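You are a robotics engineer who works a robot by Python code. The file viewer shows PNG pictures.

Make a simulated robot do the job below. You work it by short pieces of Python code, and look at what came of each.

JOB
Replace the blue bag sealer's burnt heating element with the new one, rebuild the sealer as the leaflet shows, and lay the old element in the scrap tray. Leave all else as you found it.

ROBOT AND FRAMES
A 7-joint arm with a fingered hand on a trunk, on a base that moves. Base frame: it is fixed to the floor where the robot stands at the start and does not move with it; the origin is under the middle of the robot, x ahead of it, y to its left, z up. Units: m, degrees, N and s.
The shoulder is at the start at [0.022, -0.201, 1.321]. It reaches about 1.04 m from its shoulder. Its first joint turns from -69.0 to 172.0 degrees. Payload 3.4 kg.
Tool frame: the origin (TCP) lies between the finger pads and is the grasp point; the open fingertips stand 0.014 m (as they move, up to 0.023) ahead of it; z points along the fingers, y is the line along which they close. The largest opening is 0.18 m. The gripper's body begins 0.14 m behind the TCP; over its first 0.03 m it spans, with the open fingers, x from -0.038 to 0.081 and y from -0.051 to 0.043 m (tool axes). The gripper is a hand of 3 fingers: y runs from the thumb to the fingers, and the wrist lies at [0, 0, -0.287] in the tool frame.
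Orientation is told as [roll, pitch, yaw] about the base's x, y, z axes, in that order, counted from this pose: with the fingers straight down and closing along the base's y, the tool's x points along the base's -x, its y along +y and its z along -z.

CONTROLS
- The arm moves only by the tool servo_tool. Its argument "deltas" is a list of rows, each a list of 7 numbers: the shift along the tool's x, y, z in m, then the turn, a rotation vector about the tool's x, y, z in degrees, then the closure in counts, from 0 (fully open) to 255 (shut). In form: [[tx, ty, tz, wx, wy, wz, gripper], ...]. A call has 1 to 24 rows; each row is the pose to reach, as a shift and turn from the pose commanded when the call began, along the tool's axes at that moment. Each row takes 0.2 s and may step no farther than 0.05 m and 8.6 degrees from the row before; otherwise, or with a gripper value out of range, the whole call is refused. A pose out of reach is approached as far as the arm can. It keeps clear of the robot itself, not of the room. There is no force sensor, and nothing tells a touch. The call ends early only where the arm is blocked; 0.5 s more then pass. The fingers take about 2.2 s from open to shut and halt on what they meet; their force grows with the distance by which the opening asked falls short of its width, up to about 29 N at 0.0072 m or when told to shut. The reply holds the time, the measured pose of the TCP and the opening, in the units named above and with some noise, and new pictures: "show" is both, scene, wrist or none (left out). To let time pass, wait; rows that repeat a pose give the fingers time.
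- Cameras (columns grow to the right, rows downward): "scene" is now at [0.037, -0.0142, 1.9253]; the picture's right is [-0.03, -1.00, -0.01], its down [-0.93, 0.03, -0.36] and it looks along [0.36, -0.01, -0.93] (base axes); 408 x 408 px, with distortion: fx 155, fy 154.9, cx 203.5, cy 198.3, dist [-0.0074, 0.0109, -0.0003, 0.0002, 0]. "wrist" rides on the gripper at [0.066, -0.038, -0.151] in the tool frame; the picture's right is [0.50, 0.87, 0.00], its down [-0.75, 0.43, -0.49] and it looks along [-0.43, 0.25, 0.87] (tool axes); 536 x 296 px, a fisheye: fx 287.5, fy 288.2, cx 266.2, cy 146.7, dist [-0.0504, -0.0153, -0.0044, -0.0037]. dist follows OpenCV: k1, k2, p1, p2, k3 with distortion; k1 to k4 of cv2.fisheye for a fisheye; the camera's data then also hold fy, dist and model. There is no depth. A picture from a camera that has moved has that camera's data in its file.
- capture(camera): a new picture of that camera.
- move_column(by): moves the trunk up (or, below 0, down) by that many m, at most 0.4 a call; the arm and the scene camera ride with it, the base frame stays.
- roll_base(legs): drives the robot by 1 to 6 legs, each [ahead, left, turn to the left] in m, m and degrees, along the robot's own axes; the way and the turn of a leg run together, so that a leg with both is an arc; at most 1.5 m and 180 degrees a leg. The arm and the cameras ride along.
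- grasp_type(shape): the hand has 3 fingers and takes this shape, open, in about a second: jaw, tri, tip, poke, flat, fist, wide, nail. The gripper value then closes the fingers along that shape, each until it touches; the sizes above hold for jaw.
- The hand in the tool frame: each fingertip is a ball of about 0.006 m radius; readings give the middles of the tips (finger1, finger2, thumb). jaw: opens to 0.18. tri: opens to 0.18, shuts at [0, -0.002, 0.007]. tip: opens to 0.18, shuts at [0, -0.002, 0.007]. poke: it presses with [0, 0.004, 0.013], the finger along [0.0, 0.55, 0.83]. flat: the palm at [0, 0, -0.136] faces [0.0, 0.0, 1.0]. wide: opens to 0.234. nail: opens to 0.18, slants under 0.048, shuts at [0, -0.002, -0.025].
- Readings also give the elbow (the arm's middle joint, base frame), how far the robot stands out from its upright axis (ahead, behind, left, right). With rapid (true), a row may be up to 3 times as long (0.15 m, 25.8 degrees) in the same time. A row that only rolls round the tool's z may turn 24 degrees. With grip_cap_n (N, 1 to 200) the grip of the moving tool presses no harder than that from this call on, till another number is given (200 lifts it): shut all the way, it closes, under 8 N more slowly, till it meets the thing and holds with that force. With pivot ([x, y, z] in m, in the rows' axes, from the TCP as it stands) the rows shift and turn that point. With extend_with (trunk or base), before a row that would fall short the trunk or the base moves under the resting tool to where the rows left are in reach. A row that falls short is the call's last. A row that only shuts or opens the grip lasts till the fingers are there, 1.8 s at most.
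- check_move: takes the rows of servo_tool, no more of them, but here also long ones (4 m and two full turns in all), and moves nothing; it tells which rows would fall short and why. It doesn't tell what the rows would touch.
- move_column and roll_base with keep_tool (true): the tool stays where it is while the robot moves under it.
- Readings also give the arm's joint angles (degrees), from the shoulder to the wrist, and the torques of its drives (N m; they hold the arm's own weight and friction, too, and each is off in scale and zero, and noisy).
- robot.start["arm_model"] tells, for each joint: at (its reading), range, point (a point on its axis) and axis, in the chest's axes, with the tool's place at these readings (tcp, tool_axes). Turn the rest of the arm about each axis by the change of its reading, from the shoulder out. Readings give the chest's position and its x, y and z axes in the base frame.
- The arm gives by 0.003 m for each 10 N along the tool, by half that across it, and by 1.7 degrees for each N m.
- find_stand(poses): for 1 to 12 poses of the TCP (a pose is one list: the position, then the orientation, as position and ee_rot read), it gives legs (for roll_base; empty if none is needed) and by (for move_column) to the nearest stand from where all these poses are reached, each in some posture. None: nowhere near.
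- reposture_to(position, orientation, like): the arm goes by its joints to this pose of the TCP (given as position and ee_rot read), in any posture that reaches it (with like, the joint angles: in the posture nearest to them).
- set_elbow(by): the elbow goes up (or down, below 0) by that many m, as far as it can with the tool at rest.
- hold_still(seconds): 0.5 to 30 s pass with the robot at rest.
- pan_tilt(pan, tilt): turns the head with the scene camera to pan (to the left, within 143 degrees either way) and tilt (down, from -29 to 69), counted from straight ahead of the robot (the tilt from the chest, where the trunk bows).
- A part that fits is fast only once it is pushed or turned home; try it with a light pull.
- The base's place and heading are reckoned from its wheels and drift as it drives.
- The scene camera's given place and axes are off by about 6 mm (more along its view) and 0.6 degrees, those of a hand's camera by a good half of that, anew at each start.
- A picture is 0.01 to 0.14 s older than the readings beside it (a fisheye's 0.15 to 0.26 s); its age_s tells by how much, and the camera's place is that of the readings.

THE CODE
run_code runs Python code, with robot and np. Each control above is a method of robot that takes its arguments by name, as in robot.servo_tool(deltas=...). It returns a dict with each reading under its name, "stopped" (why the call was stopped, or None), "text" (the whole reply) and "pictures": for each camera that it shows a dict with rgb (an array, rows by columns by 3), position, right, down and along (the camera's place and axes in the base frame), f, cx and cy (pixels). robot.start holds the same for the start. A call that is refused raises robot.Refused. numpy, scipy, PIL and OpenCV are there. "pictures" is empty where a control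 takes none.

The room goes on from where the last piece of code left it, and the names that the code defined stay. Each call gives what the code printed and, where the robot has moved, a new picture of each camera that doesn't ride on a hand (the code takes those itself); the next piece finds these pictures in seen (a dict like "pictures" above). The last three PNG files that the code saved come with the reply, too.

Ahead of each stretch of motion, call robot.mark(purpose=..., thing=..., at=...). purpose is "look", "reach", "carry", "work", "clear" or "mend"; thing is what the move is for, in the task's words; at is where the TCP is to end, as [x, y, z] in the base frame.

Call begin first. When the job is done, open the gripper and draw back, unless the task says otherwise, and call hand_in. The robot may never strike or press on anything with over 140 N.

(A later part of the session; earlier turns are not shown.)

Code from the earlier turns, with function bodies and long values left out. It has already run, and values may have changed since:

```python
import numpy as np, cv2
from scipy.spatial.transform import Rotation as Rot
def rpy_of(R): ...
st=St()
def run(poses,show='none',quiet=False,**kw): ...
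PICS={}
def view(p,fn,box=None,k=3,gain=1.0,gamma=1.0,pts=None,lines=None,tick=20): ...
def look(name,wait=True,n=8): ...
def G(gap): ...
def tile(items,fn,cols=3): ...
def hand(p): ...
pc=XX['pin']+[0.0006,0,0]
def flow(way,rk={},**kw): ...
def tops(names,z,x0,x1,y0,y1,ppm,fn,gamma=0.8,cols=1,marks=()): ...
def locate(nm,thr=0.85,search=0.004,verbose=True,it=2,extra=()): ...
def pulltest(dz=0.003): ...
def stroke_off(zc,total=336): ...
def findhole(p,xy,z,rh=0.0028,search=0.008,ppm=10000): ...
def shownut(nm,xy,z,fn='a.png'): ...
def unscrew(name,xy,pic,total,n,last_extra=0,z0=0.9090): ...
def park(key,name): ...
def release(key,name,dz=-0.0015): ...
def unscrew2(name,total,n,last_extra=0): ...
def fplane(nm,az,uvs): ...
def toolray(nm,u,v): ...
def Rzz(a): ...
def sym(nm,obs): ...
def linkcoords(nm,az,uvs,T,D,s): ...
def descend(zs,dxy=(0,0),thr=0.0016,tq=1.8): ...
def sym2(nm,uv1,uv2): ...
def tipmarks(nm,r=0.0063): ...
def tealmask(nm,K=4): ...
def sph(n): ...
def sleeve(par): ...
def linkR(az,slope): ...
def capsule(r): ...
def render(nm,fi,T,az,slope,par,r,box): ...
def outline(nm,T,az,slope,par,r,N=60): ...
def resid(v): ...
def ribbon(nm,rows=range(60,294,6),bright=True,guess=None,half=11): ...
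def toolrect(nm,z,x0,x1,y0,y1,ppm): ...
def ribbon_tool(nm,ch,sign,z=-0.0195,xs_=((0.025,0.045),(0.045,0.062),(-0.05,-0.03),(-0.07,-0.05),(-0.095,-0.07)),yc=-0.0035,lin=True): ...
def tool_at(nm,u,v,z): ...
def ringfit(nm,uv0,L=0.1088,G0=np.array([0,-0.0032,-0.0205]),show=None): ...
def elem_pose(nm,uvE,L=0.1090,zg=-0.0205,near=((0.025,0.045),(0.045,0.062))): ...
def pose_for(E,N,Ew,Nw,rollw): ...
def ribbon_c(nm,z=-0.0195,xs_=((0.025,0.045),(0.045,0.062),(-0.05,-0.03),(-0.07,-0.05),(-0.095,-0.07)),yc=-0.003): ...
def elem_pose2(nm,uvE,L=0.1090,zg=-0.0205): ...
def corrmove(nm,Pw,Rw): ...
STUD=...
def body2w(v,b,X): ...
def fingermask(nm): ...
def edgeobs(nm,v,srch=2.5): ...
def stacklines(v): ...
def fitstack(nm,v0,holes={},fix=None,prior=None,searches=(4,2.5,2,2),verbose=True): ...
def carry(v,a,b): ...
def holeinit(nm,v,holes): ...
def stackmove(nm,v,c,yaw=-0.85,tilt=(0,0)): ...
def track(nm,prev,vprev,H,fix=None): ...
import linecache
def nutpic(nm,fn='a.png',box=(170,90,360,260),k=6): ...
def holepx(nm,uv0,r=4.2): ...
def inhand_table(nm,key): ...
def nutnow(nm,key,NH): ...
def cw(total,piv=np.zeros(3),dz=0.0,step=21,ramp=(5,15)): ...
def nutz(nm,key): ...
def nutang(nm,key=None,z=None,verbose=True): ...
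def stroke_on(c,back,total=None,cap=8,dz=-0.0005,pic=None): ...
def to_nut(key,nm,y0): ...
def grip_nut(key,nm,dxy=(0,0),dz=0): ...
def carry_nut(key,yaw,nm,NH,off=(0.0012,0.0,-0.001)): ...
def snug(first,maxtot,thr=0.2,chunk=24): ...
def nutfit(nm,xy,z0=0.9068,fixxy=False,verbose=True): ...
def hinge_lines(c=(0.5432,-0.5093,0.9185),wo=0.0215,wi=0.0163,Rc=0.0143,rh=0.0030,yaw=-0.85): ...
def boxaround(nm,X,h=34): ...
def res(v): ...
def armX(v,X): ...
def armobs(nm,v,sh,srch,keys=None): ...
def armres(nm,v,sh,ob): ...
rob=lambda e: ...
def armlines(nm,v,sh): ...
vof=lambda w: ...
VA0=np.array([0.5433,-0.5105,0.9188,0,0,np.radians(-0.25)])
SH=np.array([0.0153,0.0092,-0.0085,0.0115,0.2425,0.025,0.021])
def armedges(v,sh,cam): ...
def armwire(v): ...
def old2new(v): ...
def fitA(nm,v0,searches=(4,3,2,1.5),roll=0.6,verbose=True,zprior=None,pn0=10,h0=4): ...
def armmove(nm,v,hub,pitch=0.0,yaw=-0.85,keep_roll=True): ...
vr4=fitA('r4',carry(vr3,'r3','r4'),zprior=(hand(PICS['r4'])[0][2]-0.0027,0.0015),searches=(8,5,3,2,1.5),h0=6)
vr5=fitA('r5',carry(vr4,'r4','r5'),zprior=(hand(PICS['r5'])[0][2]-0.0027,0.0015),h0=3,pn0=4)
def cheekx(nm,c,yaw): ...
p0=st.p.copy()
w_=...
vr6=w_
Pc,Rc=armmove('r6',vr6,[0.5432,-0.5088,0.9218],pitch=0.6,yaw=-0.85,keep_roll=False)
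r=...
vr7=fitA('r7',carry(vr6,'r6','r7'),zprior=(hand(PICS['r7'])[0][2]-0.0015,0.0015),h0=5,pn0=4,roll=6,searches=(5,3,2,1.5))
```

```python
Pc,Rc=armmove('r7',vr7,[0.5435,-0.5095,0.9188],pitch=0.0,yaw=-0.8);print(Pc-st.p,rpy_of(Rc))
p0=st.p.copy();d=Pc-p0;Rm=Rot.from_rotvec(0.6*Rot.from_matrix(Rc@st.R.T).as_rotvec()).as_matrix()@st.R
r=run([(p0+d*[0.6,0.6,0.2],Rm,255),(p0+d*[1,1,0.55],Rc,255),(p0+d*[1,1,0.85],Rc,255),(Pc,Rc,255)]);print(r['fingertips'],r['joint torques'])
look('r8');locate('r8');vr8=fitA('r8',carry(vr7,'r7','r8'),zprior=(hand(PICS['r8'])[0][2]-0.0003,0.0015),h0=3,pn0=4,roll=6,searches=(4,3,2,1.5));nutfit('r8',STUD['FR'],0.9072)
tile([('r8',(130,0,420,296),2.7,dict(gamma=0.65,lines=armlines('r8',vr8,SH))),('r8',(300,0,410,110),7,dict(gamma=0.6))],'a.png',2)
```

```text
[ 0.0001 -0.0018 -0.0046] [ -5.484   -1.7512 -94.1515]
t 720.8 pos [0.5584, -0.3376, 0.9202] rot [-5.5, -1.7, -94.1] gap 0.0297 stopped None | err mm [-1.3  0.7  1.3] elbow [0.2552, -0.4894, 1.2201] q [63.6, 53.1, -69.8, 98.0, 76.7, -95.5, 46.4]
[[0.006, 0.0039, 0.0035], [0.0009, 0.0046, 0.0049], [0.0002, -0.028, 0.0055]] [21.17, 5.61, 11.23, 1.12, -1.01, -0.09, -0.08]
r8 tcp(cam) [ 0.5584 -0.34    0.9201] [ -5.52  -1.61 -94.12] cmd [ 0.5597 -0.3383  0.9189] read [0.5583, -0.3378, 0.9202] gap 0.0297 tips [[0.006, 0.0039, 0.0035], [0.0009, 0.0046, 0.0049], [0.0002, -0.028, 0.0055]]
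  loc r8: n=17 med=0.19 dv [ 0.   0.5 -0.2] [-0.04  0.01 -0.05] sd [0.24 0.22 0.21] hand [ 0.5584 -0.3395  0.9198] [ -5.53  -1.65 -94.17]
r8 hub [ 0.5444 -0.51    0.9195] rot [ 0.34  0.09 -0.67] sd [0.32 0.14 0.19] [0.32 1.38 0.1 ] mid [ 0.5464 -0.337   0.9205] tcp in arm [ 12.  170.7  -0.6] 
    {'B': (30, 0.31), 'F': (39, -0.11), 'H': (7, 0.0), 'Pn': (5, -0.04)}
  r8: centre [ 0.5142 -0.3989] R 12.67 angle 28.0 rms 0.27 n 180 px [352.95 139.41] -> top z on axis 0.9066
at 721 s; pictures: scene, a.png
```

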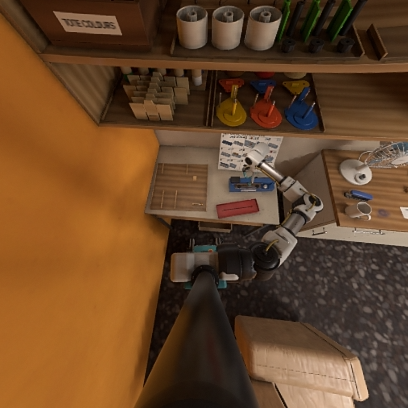

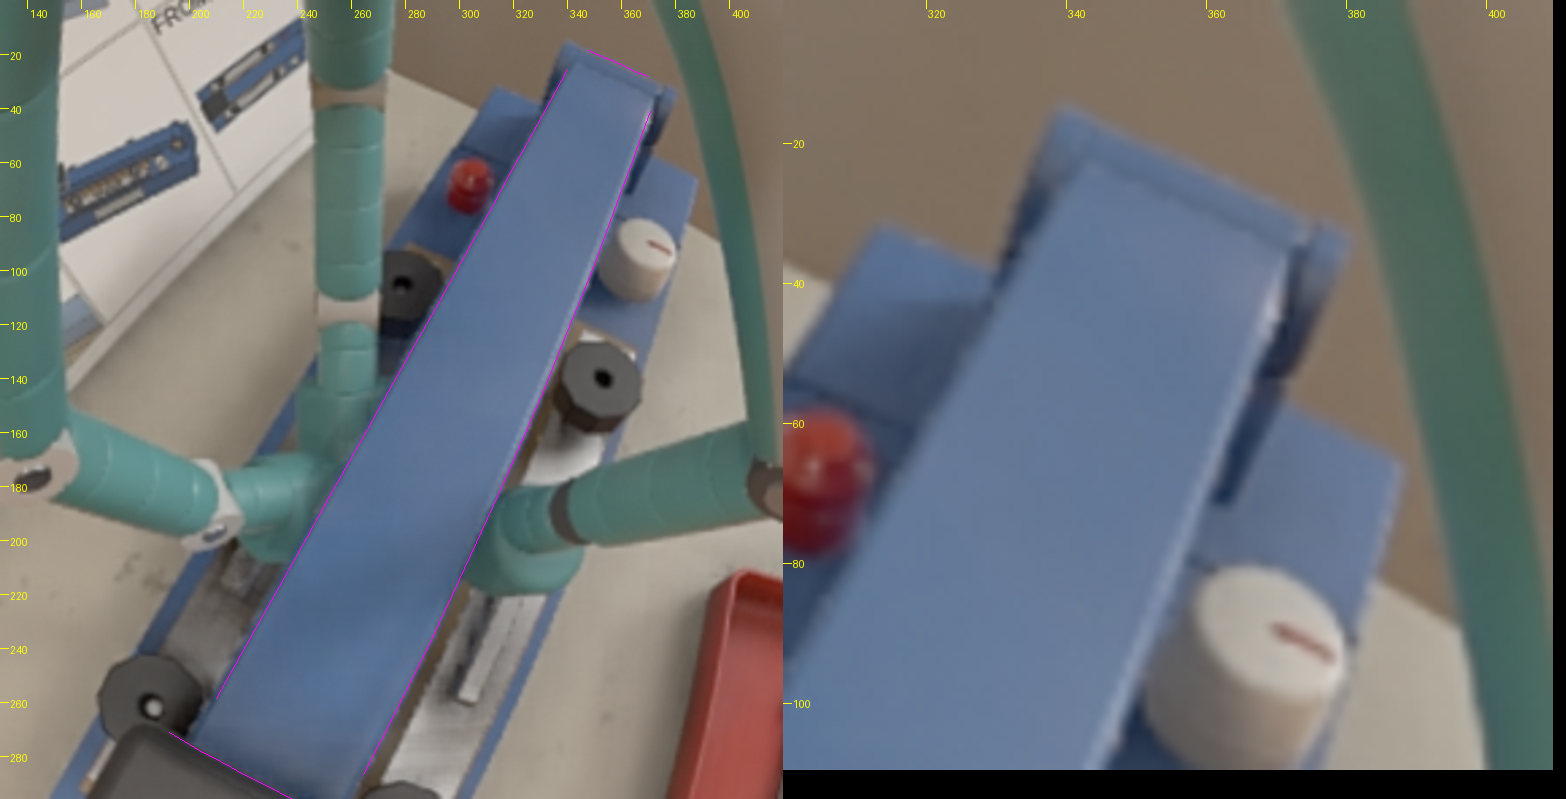

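```python
robot.mark(purpose='work',thing='sealer arm',at=[0.558,-0.339,0.917])
r=descend([st.p[2]-0.0015,st.p[2]-0.003,st.p[2]-0.0045,st.p[2]-0.006],dxy=(-0.0006,0.0002),tq=1.8,thr=0.002)
look('r9');locate('r9');vr9=fitA('r9',carry(vr8,'r8','r9'),zprior=(hand(PICS['r9'])[0][2]+0.0003,0.0015),h0=3,pn0=4,roll=6,searches=(4,3,2,1.5));nutfit('r9',STUD['FR'],0.9072);print(st.last['joint torques'])
tile([('r9',(130,0,420,296),2.7,dict(gamma=0.65,lines=armlines('r9',vr9,SH))),('r9',(300,0,410,110),7,dict(gamma=0.6))],'a.png',2)
```

```text
cmd z 0.9174 read 0.9190 err 1.6 tq [21.44, 5.19, 10.82, 1.36] tips z [0.0035, 0.0049, 0.0055]
  cmd z 0.9159 read 0.9160 err 0.1 tq [21.01, 4.9, 10.48, 1.33] tips z [0.0035, 0.0049, 0.0055]
  cmd z 0.9144 read 0.9152 err 0.8 tq [20.68, 6.1, 10.46, 1.49] tips z [0.0035, 0.0049, 0.0055]
  cmd z 0.9129 read 0.9150 err 2.1 tq [19.96, 4.95, 9.65, 0.97] tips z [0.0035, 0.0049, 0.0055]
r9 tcp(cam) [ 0.5575 -0.3381  0.9148] [ -5.58  -1.59 -94.1 ] cmd [ 0.5591 -0.3381  0.9129] read [0.5569, -0.3366, 0.915] gap 0.0298 tips [[0.006, 0.0039, 0.0035], [0.0009, 0.0046, 0.0049], [0.0002, -0.028, 0.0055]]
  loc r9: n=16 med=0.20 dv [-0.9 -0.7 -0.2] [-0.07  0.01 -0.07] sd [0.25 0.22 0.23] hand [ 0.5566 -0.3388  0.9146] [ -5.59  -1.66 -94.17]
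r9 hub [ 0.5444 -0.509   0.9185] rot [-0.91  0.25 -0.09] sd [0.33 0.13 0.19] [0.31 1.38 0.1 ] mid [ 0.5447 -0.3361  0.9158] tcp in arm [ 12.  170.3  -1.2] 
    {'B': (30, 0.32), 'F': (39, -0.12), 'H': (7, -0.01), 'Pn': (4, -0.02)}
  r9: centre [ 0.5141 -0.3989] R 12.66 angle 31.0 rms 0.27 n 180 px [353.51 134.2 ] -> top z on axis 0.9066
[19.46, 5.22, 9.59, 0.78, -0.78, 0.0, -0.03]
at 724 s; pictures: scene, a.png
```

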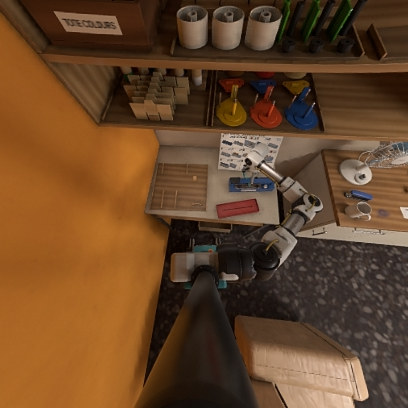

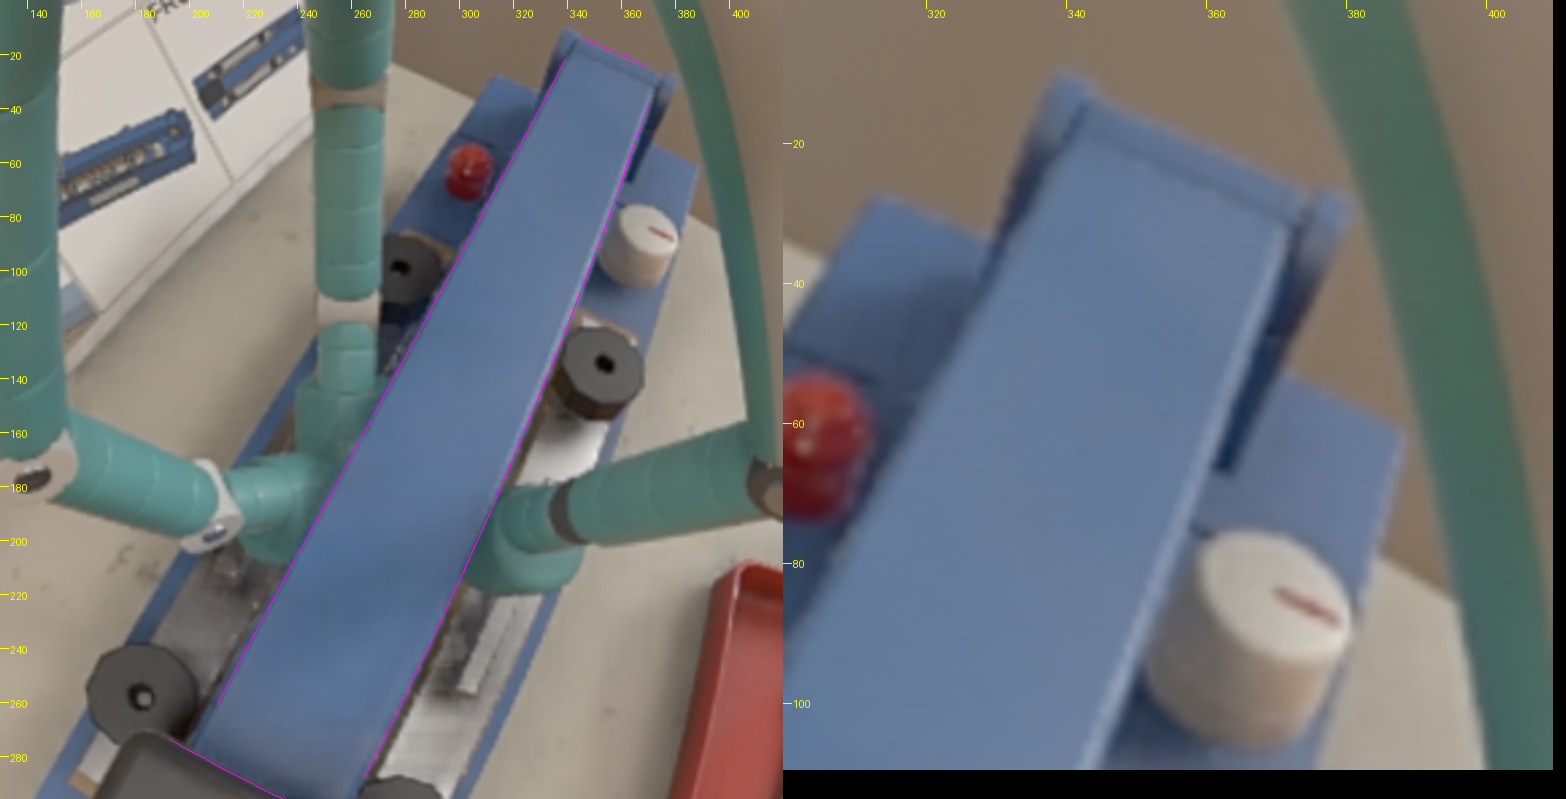

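```python
tops(['a1','a2','a4','a5','a6','r9'],0.9445,0.505,0.585,-0.30,-0.25,7000,'a.png',gamma=0.6,cols=3)
for n in ('a3','a4','a7','a8'): locate(n,verbose=False)
for n in ('a1','a2','a4','a5','a6'):
    p=PICS[n];print(n,np.round(p['position'],4))
    v=fitA(n,VA0,pn0=4,h0=2,roll=1.0,searches=(3,2,2,1.5))
tile([(n,(140,200,290,296),5.2,dict(gamma=0.6)) for n in ('a2','a5','a3','r9')],'b.png',2)
```

```text
a1 [ 0.5111 -0.2848  1.1328]
a1 hub [ 0.5434 -0.5103  0.919 ] rot [ 0.12  0.06 -0.26] sd [0.32 0.15 0.24] [0.71 0.83 0.15] mid [ 0.5441 -0.3373  0.9194] tcp in arm [  4.3 163.5  55.6] 
    {'B': (43, 0.02), 'F': (40, 0.01), 'H': (7, -0.01), 'Pn': (5, -0.04)}
a2 [ 0.5133 -0.2816  1.0836]
a2 hub [ 0.5428 -0.5105  0.9187] rot [ 0.45  0.33 -0.21] sd [0.27 0.11 0.2 ] [0.49 0.8  0.13] mid [ 0.5435 -0.3375  0.9201] tcp in arm [  7.3 166.8   5.7] 
    {'B': (30, 0.02), 'F': (37, -0.08), 'H': (7, -0.01), 'Pn': (4, 0.04)}
a4 [ 0.5131 -0.2815  1.0871]
a4 hub [ 0.5431 -0.5112  0.9211] rot [-0.15 -0.42  0.31] sd [0.25 0.11 0.2 ] [0.52 0.79 0.13] mid [ 0.5421 -0.3382  0.9206] tcp in arm [  8.9 167.9   8.5] 
    {'B': (32, 0.02), 'F': (35, 0.0), 'H': (7, -0.04), 'Pn': (4, 0.06)}
a5 [ 0.5129 -0.282   1.0853]
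a5 hub [ 0.5429 -0.511   0.9187] rot [0.59 0.03 0.24] sd [0.26 0.11 0.19] [0.46 0.78 0.12] mid [ 0.5422 -0.3381  0.9205] tcp in arm [  8.5 167.3   6.9] 
    {'B': (36, 0.03), 'F': (42, -0.03), 'H': (7, -0.0), 'Pn': (5, 0.02)}
a6 [ 0.5128 -0.2908  1.0835]
a6 hub [ 0.5428 -0.5113  0.9185] rot [0.62 0.19 0.19] sd [0.26 0.18 0.22] [0.53 0.77 0.13] mid [ 0.5422 -0.3383  0.9203] tcp in arm [  8.4 159.1   5.3] 
    {'B': (29, 0.04), 'F': (34, -0.06), 'H': (7, -0.02), 'Pn': (2, 0.01)}
at 724 s; pictures: a.png, b.png
```

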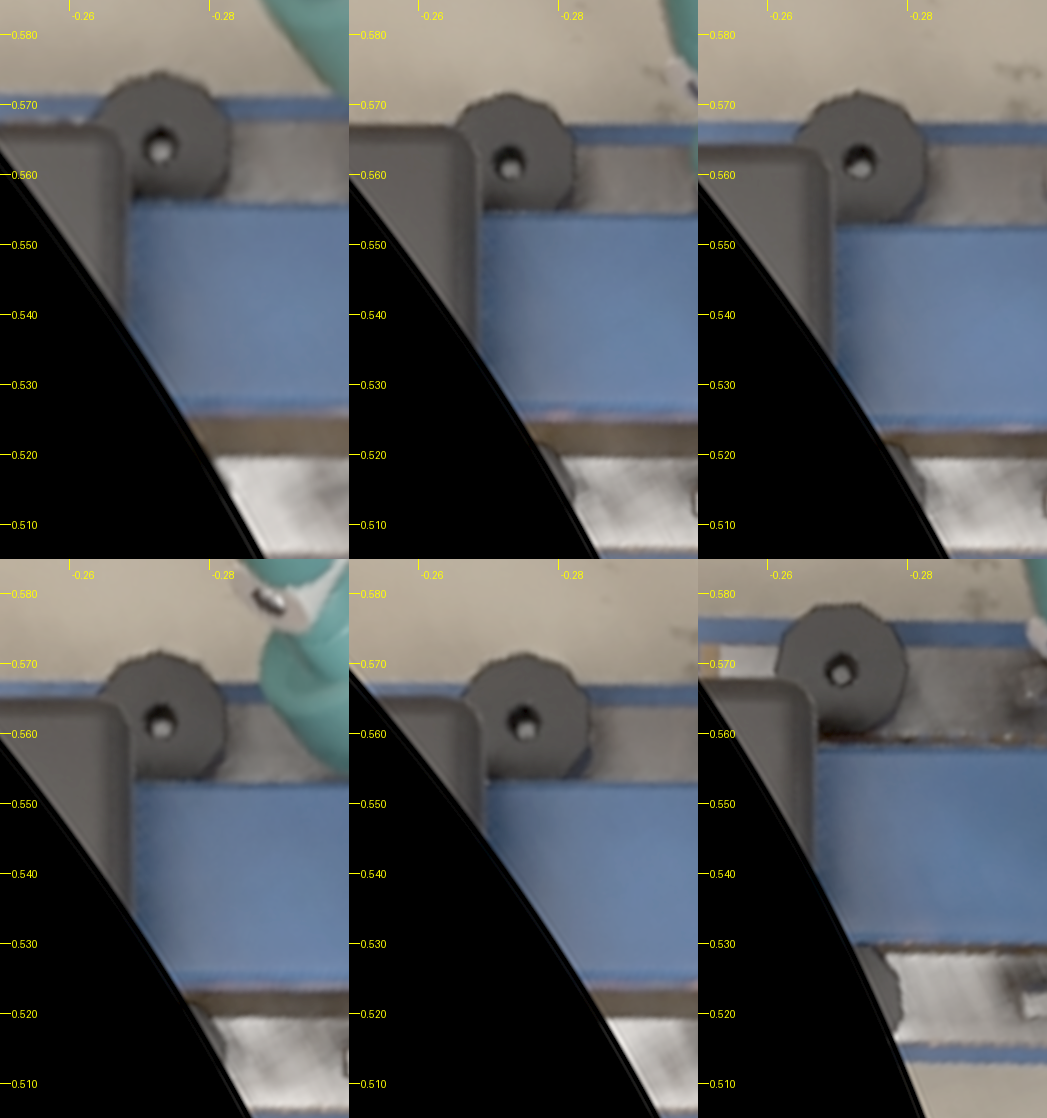

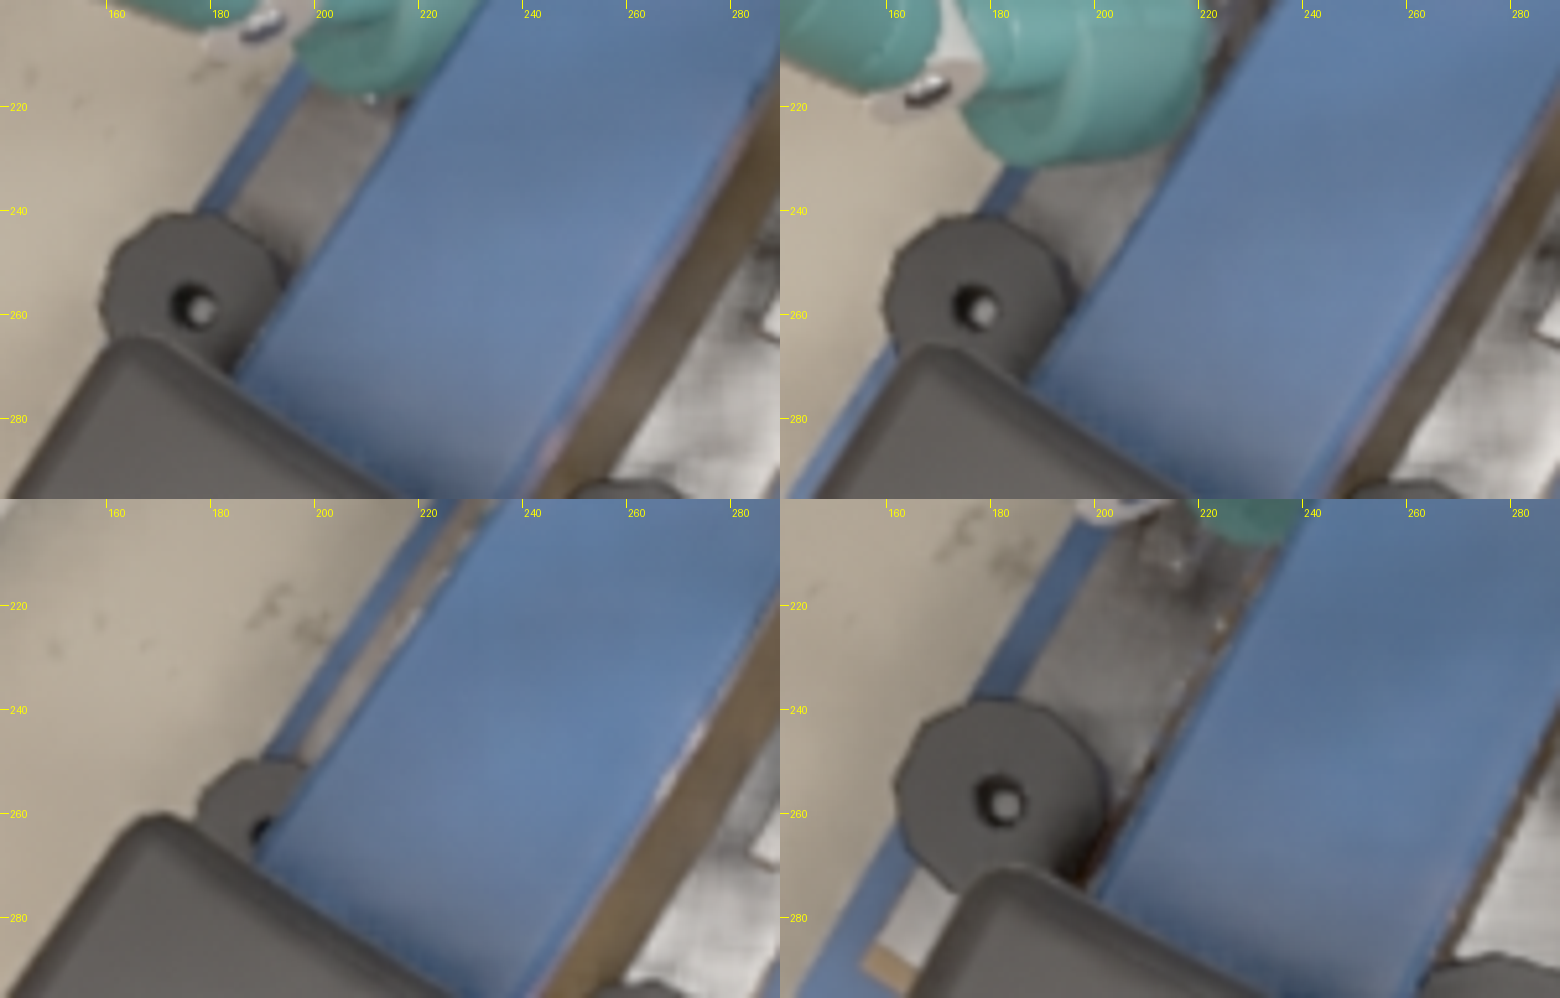

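```python
v=fitA('r9',vr9,pn0=3,h0=2,roll=1.0,searches=(3,2,2,1.5))
v=fitA('r8',vr8,pn0=3,h0=2,roll=1.0,searches=(3,2,2,1.5))
v=fitA('r5',vr5,pn0=3,h0=2,roll=1.0,searches=(3,2,2,1.5))
v3=fitA('a3',[0.543,-0.508,0.937,np.radians(5.5),0,0],pn0=10,h0=8,roll=2,searches=(6,4,3,2,1.5),zprior=(hand(PICS['a3'])[0][2]-0.0066,0.002))
v7=fitA('a7',[0.543,-0.512,0.966,np.radians(-2),0,0],pn0=12,h0=10,roll=2,searches=(6,4,3,2,1.5),zprior=(hand(PICS['a7'])[0][2]-0.0066,0.002))
tile([(n,(130,0,420,296),2.7,dict(gamma=0.65,lines=armlines(n,v,SH))) for n,v in (('a3',v3),('a7',v7))],'a.png',2)
```

```text
r9 hub [ 0.5442 -0.5086  0.9188] rot [ 0.49  0.23 -0.24] sd [0.27 0.17 0.2 ] [0.38 0.81 0.1 ] mid [ 0.545  -0.3356  0.9203] tcp in arm [ 11.7 169.8  -5.6] 
    {'B': (32, 0.08), 'F': (39, -0.02), 'H': (7, -0.01), 'Pn': (4, 0.05)}
r8 hub [ 0.5442 -0.5095  0.9198] rot [ 1.68  0.06 -0.8 ] sd [0.27 0.18 0.2 ] [0.35 0.81 0.09] mid [ 0.5466 -0.3365  0.9249] tcp in arm [ 11.8 170.1  -4.9] 
    {'B': (32, -0.0), 'F': (39, -0.0), 'H': (7, 0.01), 'Pn': (5, 0.02)}
r5 hub [ 0.5429 -0.5103  0.9441] rot [ 0.69 -1.06 -0.92] sd [0.28 0.16 0.2 ] [0.44 0.81 0.1 ] mid [ 0.5456 -0.3373  0.9462] tcp in arm [ 14.8 170.1   2.7] 
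    {'B': (31, -0.11), 'F': (40, 0.0), 'H': (7, 0.01), 'Pn': (4, -0.04)}
a3 hub [ 0.5424 -0.5105  0.9381] rot [ 5.1  -1.85 -0.09] sd [0.27 0.2  0.22] [0.4  0.96 0.11] mid [ 0.5424 -0.3382  0.9534] tcp in arm [  9.1 168.4   8. ] 
    {'B': (31, -0.18), 'F': (38, 0.1), 'H': (7, -0.01), 'Pn': (6, 0.01)}
a7 hub [ 0.5434 -0.4991  0.9829] rot [-7.58  1.69  0.08] sd [0.6  3.88 2.35] [1.01 1.23 0.22] mid [ 0.5428 -0.3276  0.9601] tcp in arm [  8.7 148.1   3. ] 
    {'B': (18, 0.21), 'F': (33, -0.05), 'H': (6, -0.01)}
at 724 s; pictures: a.png
```

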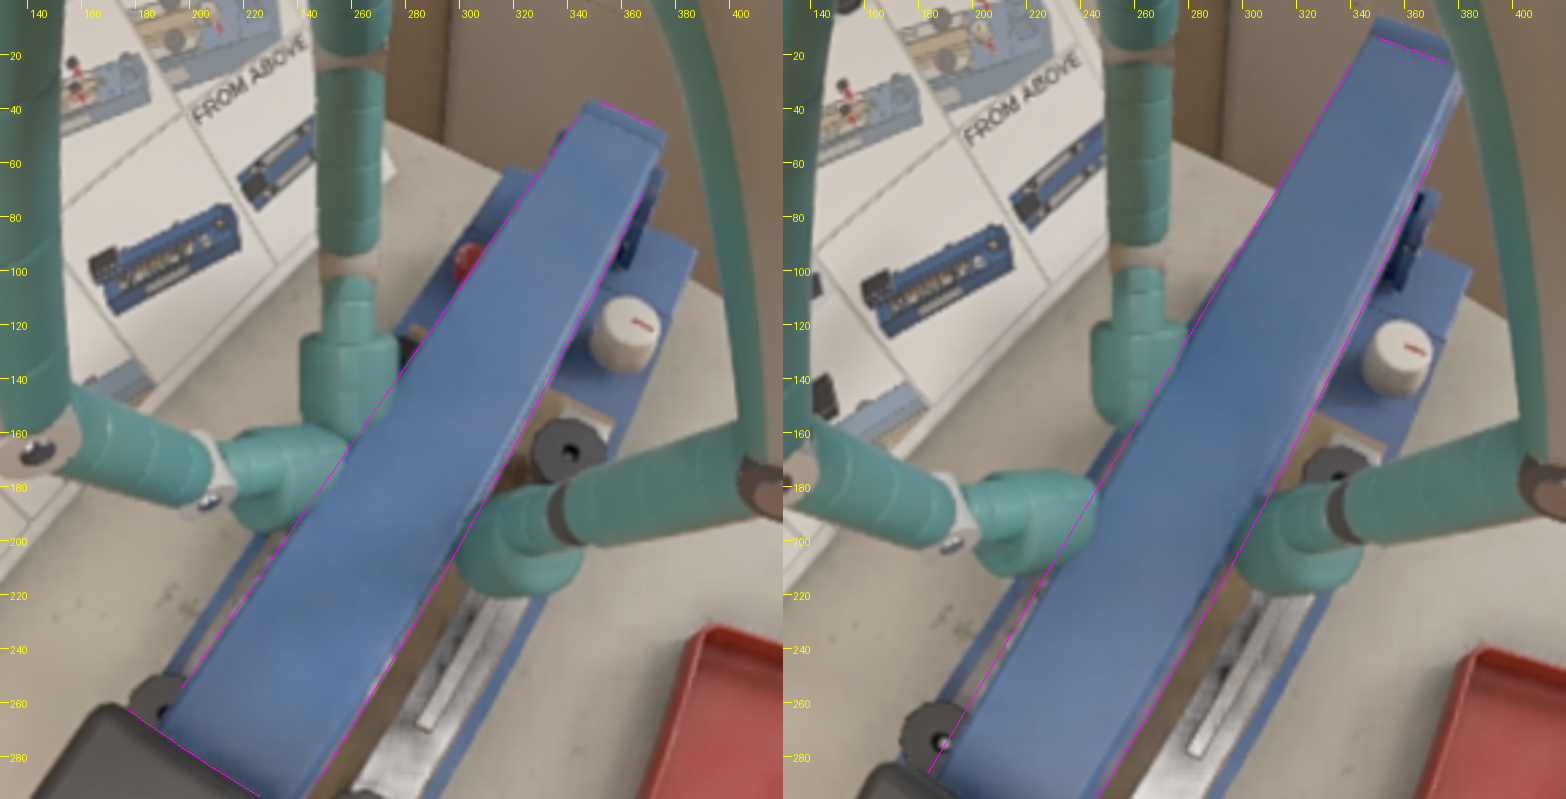

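```python
vr9=fitA('r9',vr9,pn0=3,h0=2,roll=1.0,searches=(3,2,2,1.5),verbose=False)
Rn=Rot.from_euler('z',-0.55,degrees=True).as_matrix()@st.R;p0=st.p.copy()
r=run([(p0+[0.0004,-0.0005,0.0015],Rn,255),(p0+[0.0009,-0.0013,0.0018],Rn,255),(p0+[0.0009,-0.0013,0.0012],Rn,255)]);print(r['joint torques'],r['fingertips'])
look('r10');locate('r10');vr10=fitA('r10',vr9+[0,-0.001,0,0,0,-0.008],pn0=4,h0=2,roll=1.0,searches=(3,2,2,1.5));nutfit('r10',STUD['FR'],0.9072);nutfit('r10',STUD['BL'],0.9072)
tile([('r10',(300,0,410,110),7,dict(gamma=0.6)),('a2',(300,0,410,110),7,dict(gamma=0.6))],'a.png',2)
```

```text
t 725.0 pos [0.5575, -0.337, 0.914] rot [-5.6, -1.6, -94.7] gap 0.0297 stopped None | err mm [-2.5  2.4 -0.1] elbow [0.2536, -0.4883, 1.2159] q [63.0, 53.2, -69.8, 97.9, 76.5, -95.1, 46.8]
[21.0, 6.09, 10.96, 1.66, -1.1, -0.15, 0.02] [[0.006, 0.0039, 0.0035], [0.0018, 0.0048, 0.0044], [0.0002, -0.028, 0.0055]]
r10 tcp(cam) [ 0.5571 -0.3403  0.9145] [ -5.71  -1.51 -94.67] cmd [ 0.56   -0.3394  0.9141] read [0.5577, -0.3372, 0.9141] gap 0.0297 tips [[0.006, 0.0039, 0.0035], [0.0013, 0.0053, 0.0047], [0.0002, -0.028, 0.0055]]
  loc r10: n=16 med=0.20 dv [-0.4  0.2  0.3] [-0.05 -0.01  0.  ] sd [0.24 0.21 0.23] hand [ 0.5567 -0.3401  0.9147] [ -5.7   -1.56 -94.66]
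r10 hub [ 0.5436 -0.5098  0.9186] rot [ 0.47  0.02 -0.45] sd [0.27 0.17 0.2 ] [0.39 0.82 0.09] mid [ 0.545  -0.3368  0.92  ] tcp in arm [ 11.8 169.7  -5.3] 
    {'B': (33, 0.1), 'F': (39, -0.01), 'H': (7, -0.02), 'Pn': (4, 0.06)}
  r10: centre [ 0.5145 -0.399 ] R 12.76 angle 31.0 rms 0.29 n 180 px [352.09 134.55] -> top z on axis 0.9067
  r10: centre [ 0.5777 -0.2704] R 12.9 angle 20.0 rms 0.27 n 180 px [181.69 260.22] -> top z on axis 0.9068
at 725 s; pictures: scene, a.png
```

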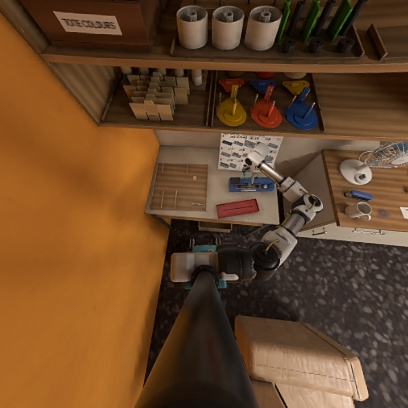

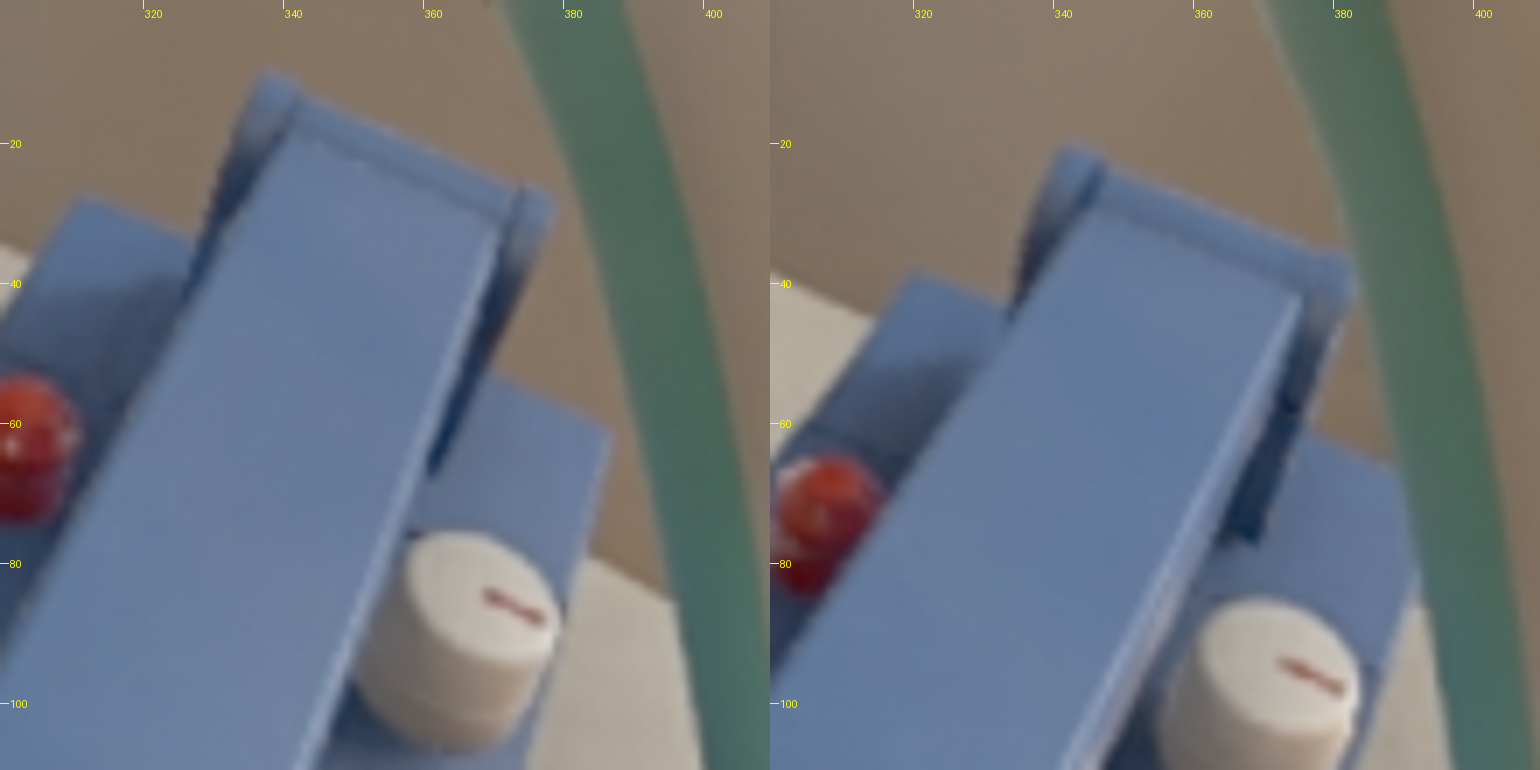

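```python
p0=st.p.copy();Rn=Rot.from_euler('z',-0.2,degrees=True).as_matrix()@st.R
r=run([(p0+[0.0008,0.0001,0.0003],Rn,255)],quiet=True)
robot.mark(purpose='clear',thing='sealer arm',at=[0.56,-0.34,0.97])
r=run([(st.p,st.R,G(0.062))]);print(r['fingertips'])
look('r11');locate('r11');vr11=fitA('r11',vr10,pn0=4,h0=2,roll=1.0,searches=(3,2,2,1.5));nutfit('r11',STUD['FR'],0.9072);nutfit('r11',STUD['BL'],0.9072)
view('r11','a.png',k=3,gamma=0.7)
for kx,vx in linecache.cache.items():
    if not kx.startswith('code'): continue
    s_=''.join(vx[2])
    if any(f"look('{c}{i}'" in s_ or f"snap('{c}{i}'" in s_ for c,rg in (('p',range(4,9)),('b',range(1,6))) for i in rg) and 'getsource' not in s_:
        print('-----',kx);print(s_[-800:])
```

```text
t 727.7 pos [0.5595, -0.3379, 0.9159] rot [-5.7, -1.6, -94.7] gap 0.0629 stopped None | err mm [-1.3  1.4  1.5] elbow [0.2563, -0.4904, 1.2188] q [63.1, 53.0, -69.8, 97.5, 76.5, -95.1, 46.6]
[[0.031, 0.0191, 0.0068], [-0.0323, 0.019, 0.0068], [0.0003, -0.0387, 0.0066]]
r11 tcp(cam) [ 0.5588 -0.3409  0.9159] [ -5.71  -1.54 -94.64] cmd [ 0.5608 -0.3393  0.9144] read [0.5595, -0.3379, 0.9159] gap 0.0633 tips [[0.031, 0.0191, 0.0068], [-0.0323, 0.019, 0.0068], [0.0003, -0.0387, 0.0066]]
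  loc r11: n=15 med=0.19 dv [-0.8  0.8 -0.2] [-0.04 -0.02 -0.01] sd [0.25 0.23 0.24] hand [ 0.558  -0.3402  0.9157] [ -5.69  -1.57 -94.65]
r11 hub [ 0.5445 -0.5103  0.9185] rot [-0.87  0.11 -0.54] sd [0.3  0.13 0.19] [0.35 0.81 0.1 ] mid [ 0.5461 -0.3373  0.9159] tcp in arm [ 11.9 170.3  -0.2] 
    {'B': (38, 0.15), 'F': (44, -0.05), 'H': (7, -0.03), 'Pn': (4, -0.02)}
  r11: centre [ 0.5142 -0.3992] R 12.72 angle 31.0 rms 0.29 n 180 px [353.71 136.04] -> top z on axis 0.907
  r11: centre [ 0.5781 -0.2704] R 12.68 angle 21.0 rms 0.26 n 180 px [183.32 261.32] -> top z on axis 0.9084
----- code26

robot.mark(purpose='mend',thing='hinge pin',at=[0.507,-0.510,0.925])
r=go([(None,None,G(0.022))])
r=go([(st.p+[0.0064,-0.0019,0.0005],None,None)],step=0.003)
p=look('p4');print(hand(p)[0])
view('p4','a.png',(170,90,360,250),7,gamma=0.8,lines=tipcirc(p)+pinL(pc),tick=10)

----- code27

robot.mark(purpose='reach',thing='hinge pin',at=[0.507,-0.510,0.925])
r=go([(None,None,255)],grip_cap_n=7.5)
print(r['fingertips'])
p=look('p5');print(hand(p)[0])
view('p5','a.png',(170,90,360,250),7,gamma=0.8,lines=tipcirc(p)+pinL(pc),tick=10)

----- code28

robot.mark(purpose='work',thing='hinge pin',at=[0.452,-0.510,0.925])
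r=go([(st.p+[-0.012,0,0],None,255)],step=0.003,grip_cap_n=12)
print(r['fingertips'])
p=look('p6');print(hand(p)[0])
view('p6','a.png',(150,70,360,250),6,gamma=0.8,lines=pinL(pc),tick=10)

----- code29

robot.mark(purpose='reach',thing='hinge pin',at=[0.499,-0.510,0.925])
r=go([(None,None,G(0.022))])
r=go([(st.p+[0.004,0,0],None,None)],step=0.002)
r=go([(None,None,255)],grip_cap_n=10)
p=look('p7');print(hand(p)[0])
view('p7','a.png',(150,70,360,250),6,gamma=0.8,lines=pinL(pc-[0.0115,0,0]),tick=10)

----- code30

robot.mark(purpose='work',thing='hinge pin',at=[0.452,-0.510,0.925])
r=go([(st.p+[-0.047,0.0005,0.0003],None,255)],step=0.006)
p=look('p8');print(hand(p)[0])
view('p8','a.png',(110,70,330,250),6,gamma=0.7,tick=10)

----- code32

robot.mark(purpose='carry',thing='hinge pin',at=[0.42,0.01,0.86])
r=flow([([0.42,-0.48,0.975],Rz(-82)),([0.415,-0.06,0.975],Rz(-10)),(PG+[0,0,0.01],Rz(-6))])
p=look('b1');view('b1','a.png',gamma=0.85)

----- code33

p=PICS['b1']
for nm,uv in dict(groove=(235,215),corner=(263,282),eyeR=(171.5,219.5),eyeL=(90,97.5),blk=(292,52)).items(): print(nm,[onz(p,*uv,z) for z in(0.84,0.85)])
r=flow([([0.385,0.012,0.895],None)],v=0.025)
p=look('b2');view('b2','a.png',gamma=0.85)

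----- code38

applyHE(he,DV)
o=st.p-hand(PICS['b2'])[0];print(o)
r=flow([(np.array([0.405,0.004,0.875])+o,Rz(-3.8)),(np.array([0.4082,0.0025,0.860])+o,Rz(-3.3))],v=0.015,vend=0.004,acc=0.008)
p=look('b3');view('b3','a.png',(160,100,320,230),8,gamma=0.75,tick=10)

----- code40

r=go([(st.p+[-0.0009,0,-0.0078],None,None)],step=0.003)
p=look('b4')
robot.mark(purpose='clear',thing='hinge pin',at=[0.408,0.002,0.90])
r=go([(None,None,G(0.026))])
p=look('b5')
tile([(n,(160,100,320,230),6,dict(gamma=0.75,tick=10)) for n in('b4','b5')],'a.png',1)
at 728 s; pictures: scene, a.png
```

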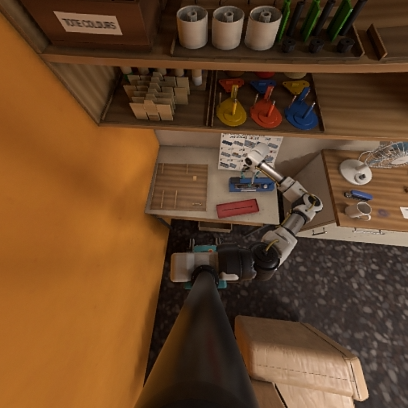

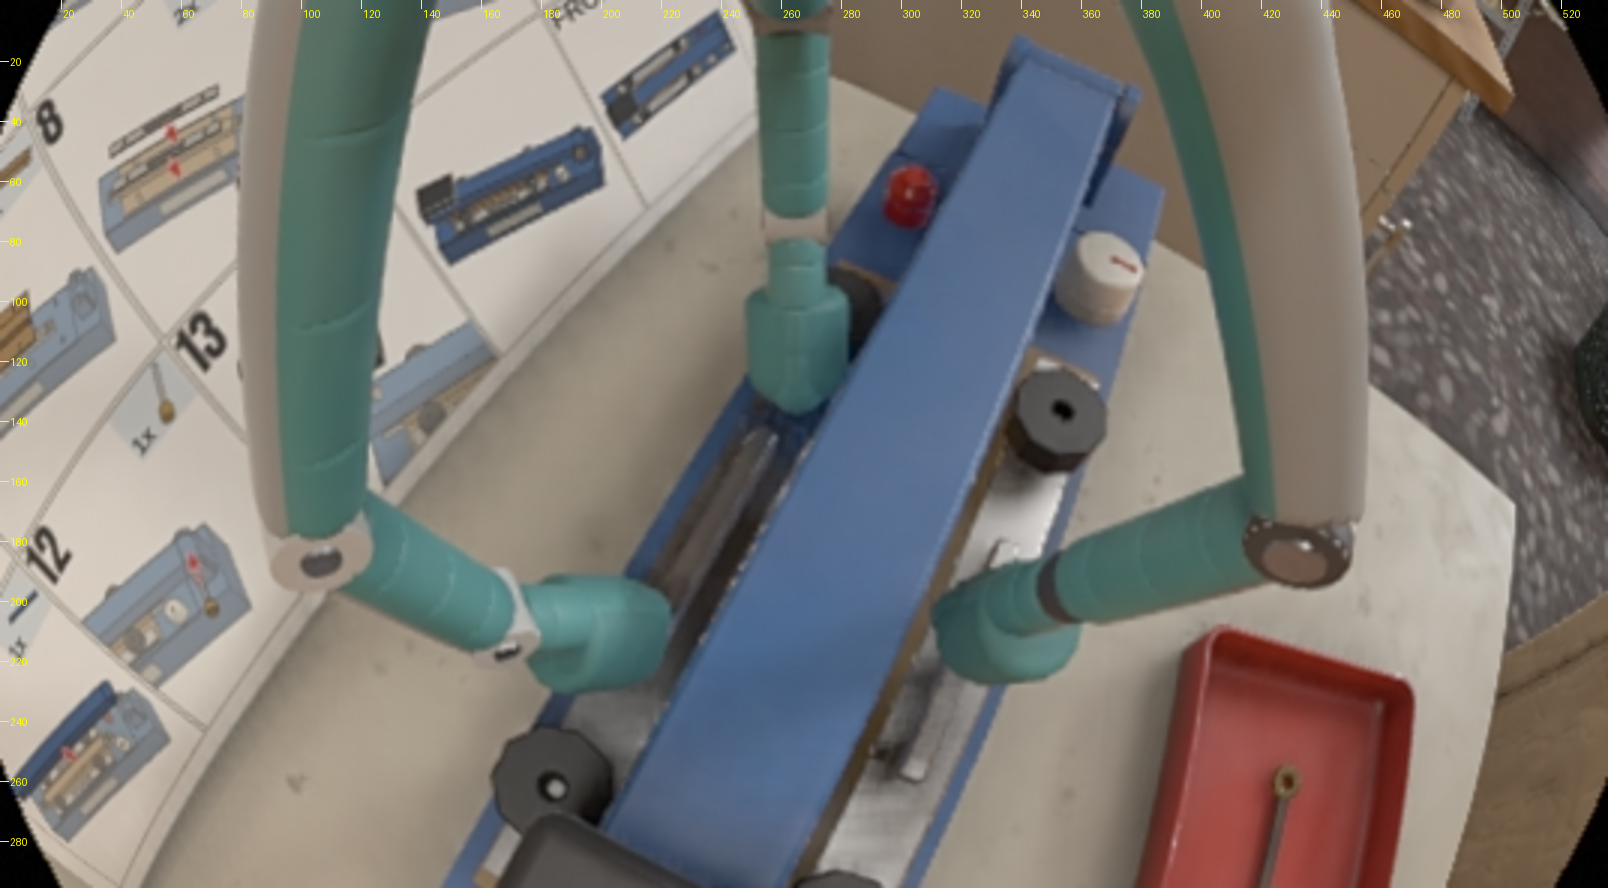

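```python
tile([(n,(150,90,330,240),4.3,dict(gamma=0.7,tick=20)) for n in ('p5','p7','p8','b3','b4','b5')],'a.png',2)
for n in ['b1','b2','b3','b4','b5']:
    P,R=hand(PICS[n]);print(n,P,np.round(rpy_of(R),1),PICS[n]['read']['fingertips'],PICS[n]['read']['finger_gap'])
print(pc)
tops(['b5','r1'],0.8465,0.385,0.435,-0.015,0.085,9000,'b.png',gamma=0.7)
```

```text
b1 [ 0.4119 -0.006   0.9401] [ 0.3  0.1 -6. ] [[0.0113, 0.0063, 0.0063], [-0.0112, 0.0046, 0.0063], [-0.0001, -0.0033, 0.0058]] 0.0078
b2 [0.3832 0.0114 0.8939] [-0.2  0.1 -6. ] [[0.0113, 0.0063, 0.0063], [-0.0112, 0.0046, 0.0063], [-0.0001, -0.0033, 0.0058]] 0.008
b3 [0.4085 0.002  0.8604] [-0.1  0.  -3.4] [[0.0113, 0.0063, 0.0063], [-0.0112, 0.0046, 0.0063], [-0.0001, -0.0033, 0.0058]] 0.0077
b4 [0.4088 0.0025 0.8535] [-0.1 -0.  -3.4] [[0.0113, 0.0063, 0.0063], [-0.0112, 0.0046, 0.0063], [-0.0001, -0.0033, 0.0058]] 0.0077
b5 [0.4089 0.0026 0.8536] [-0.1 -0.  -3.4] [[0.0161, 0.009, 0.0067], [-0.0159, 0.0104, 0.0083], [0.0003, -0.0182, 0.0061]] 0.0251
[ 0.5159 -0.51    0.9181]
at 728 s; pictures: a.png, b.png
```

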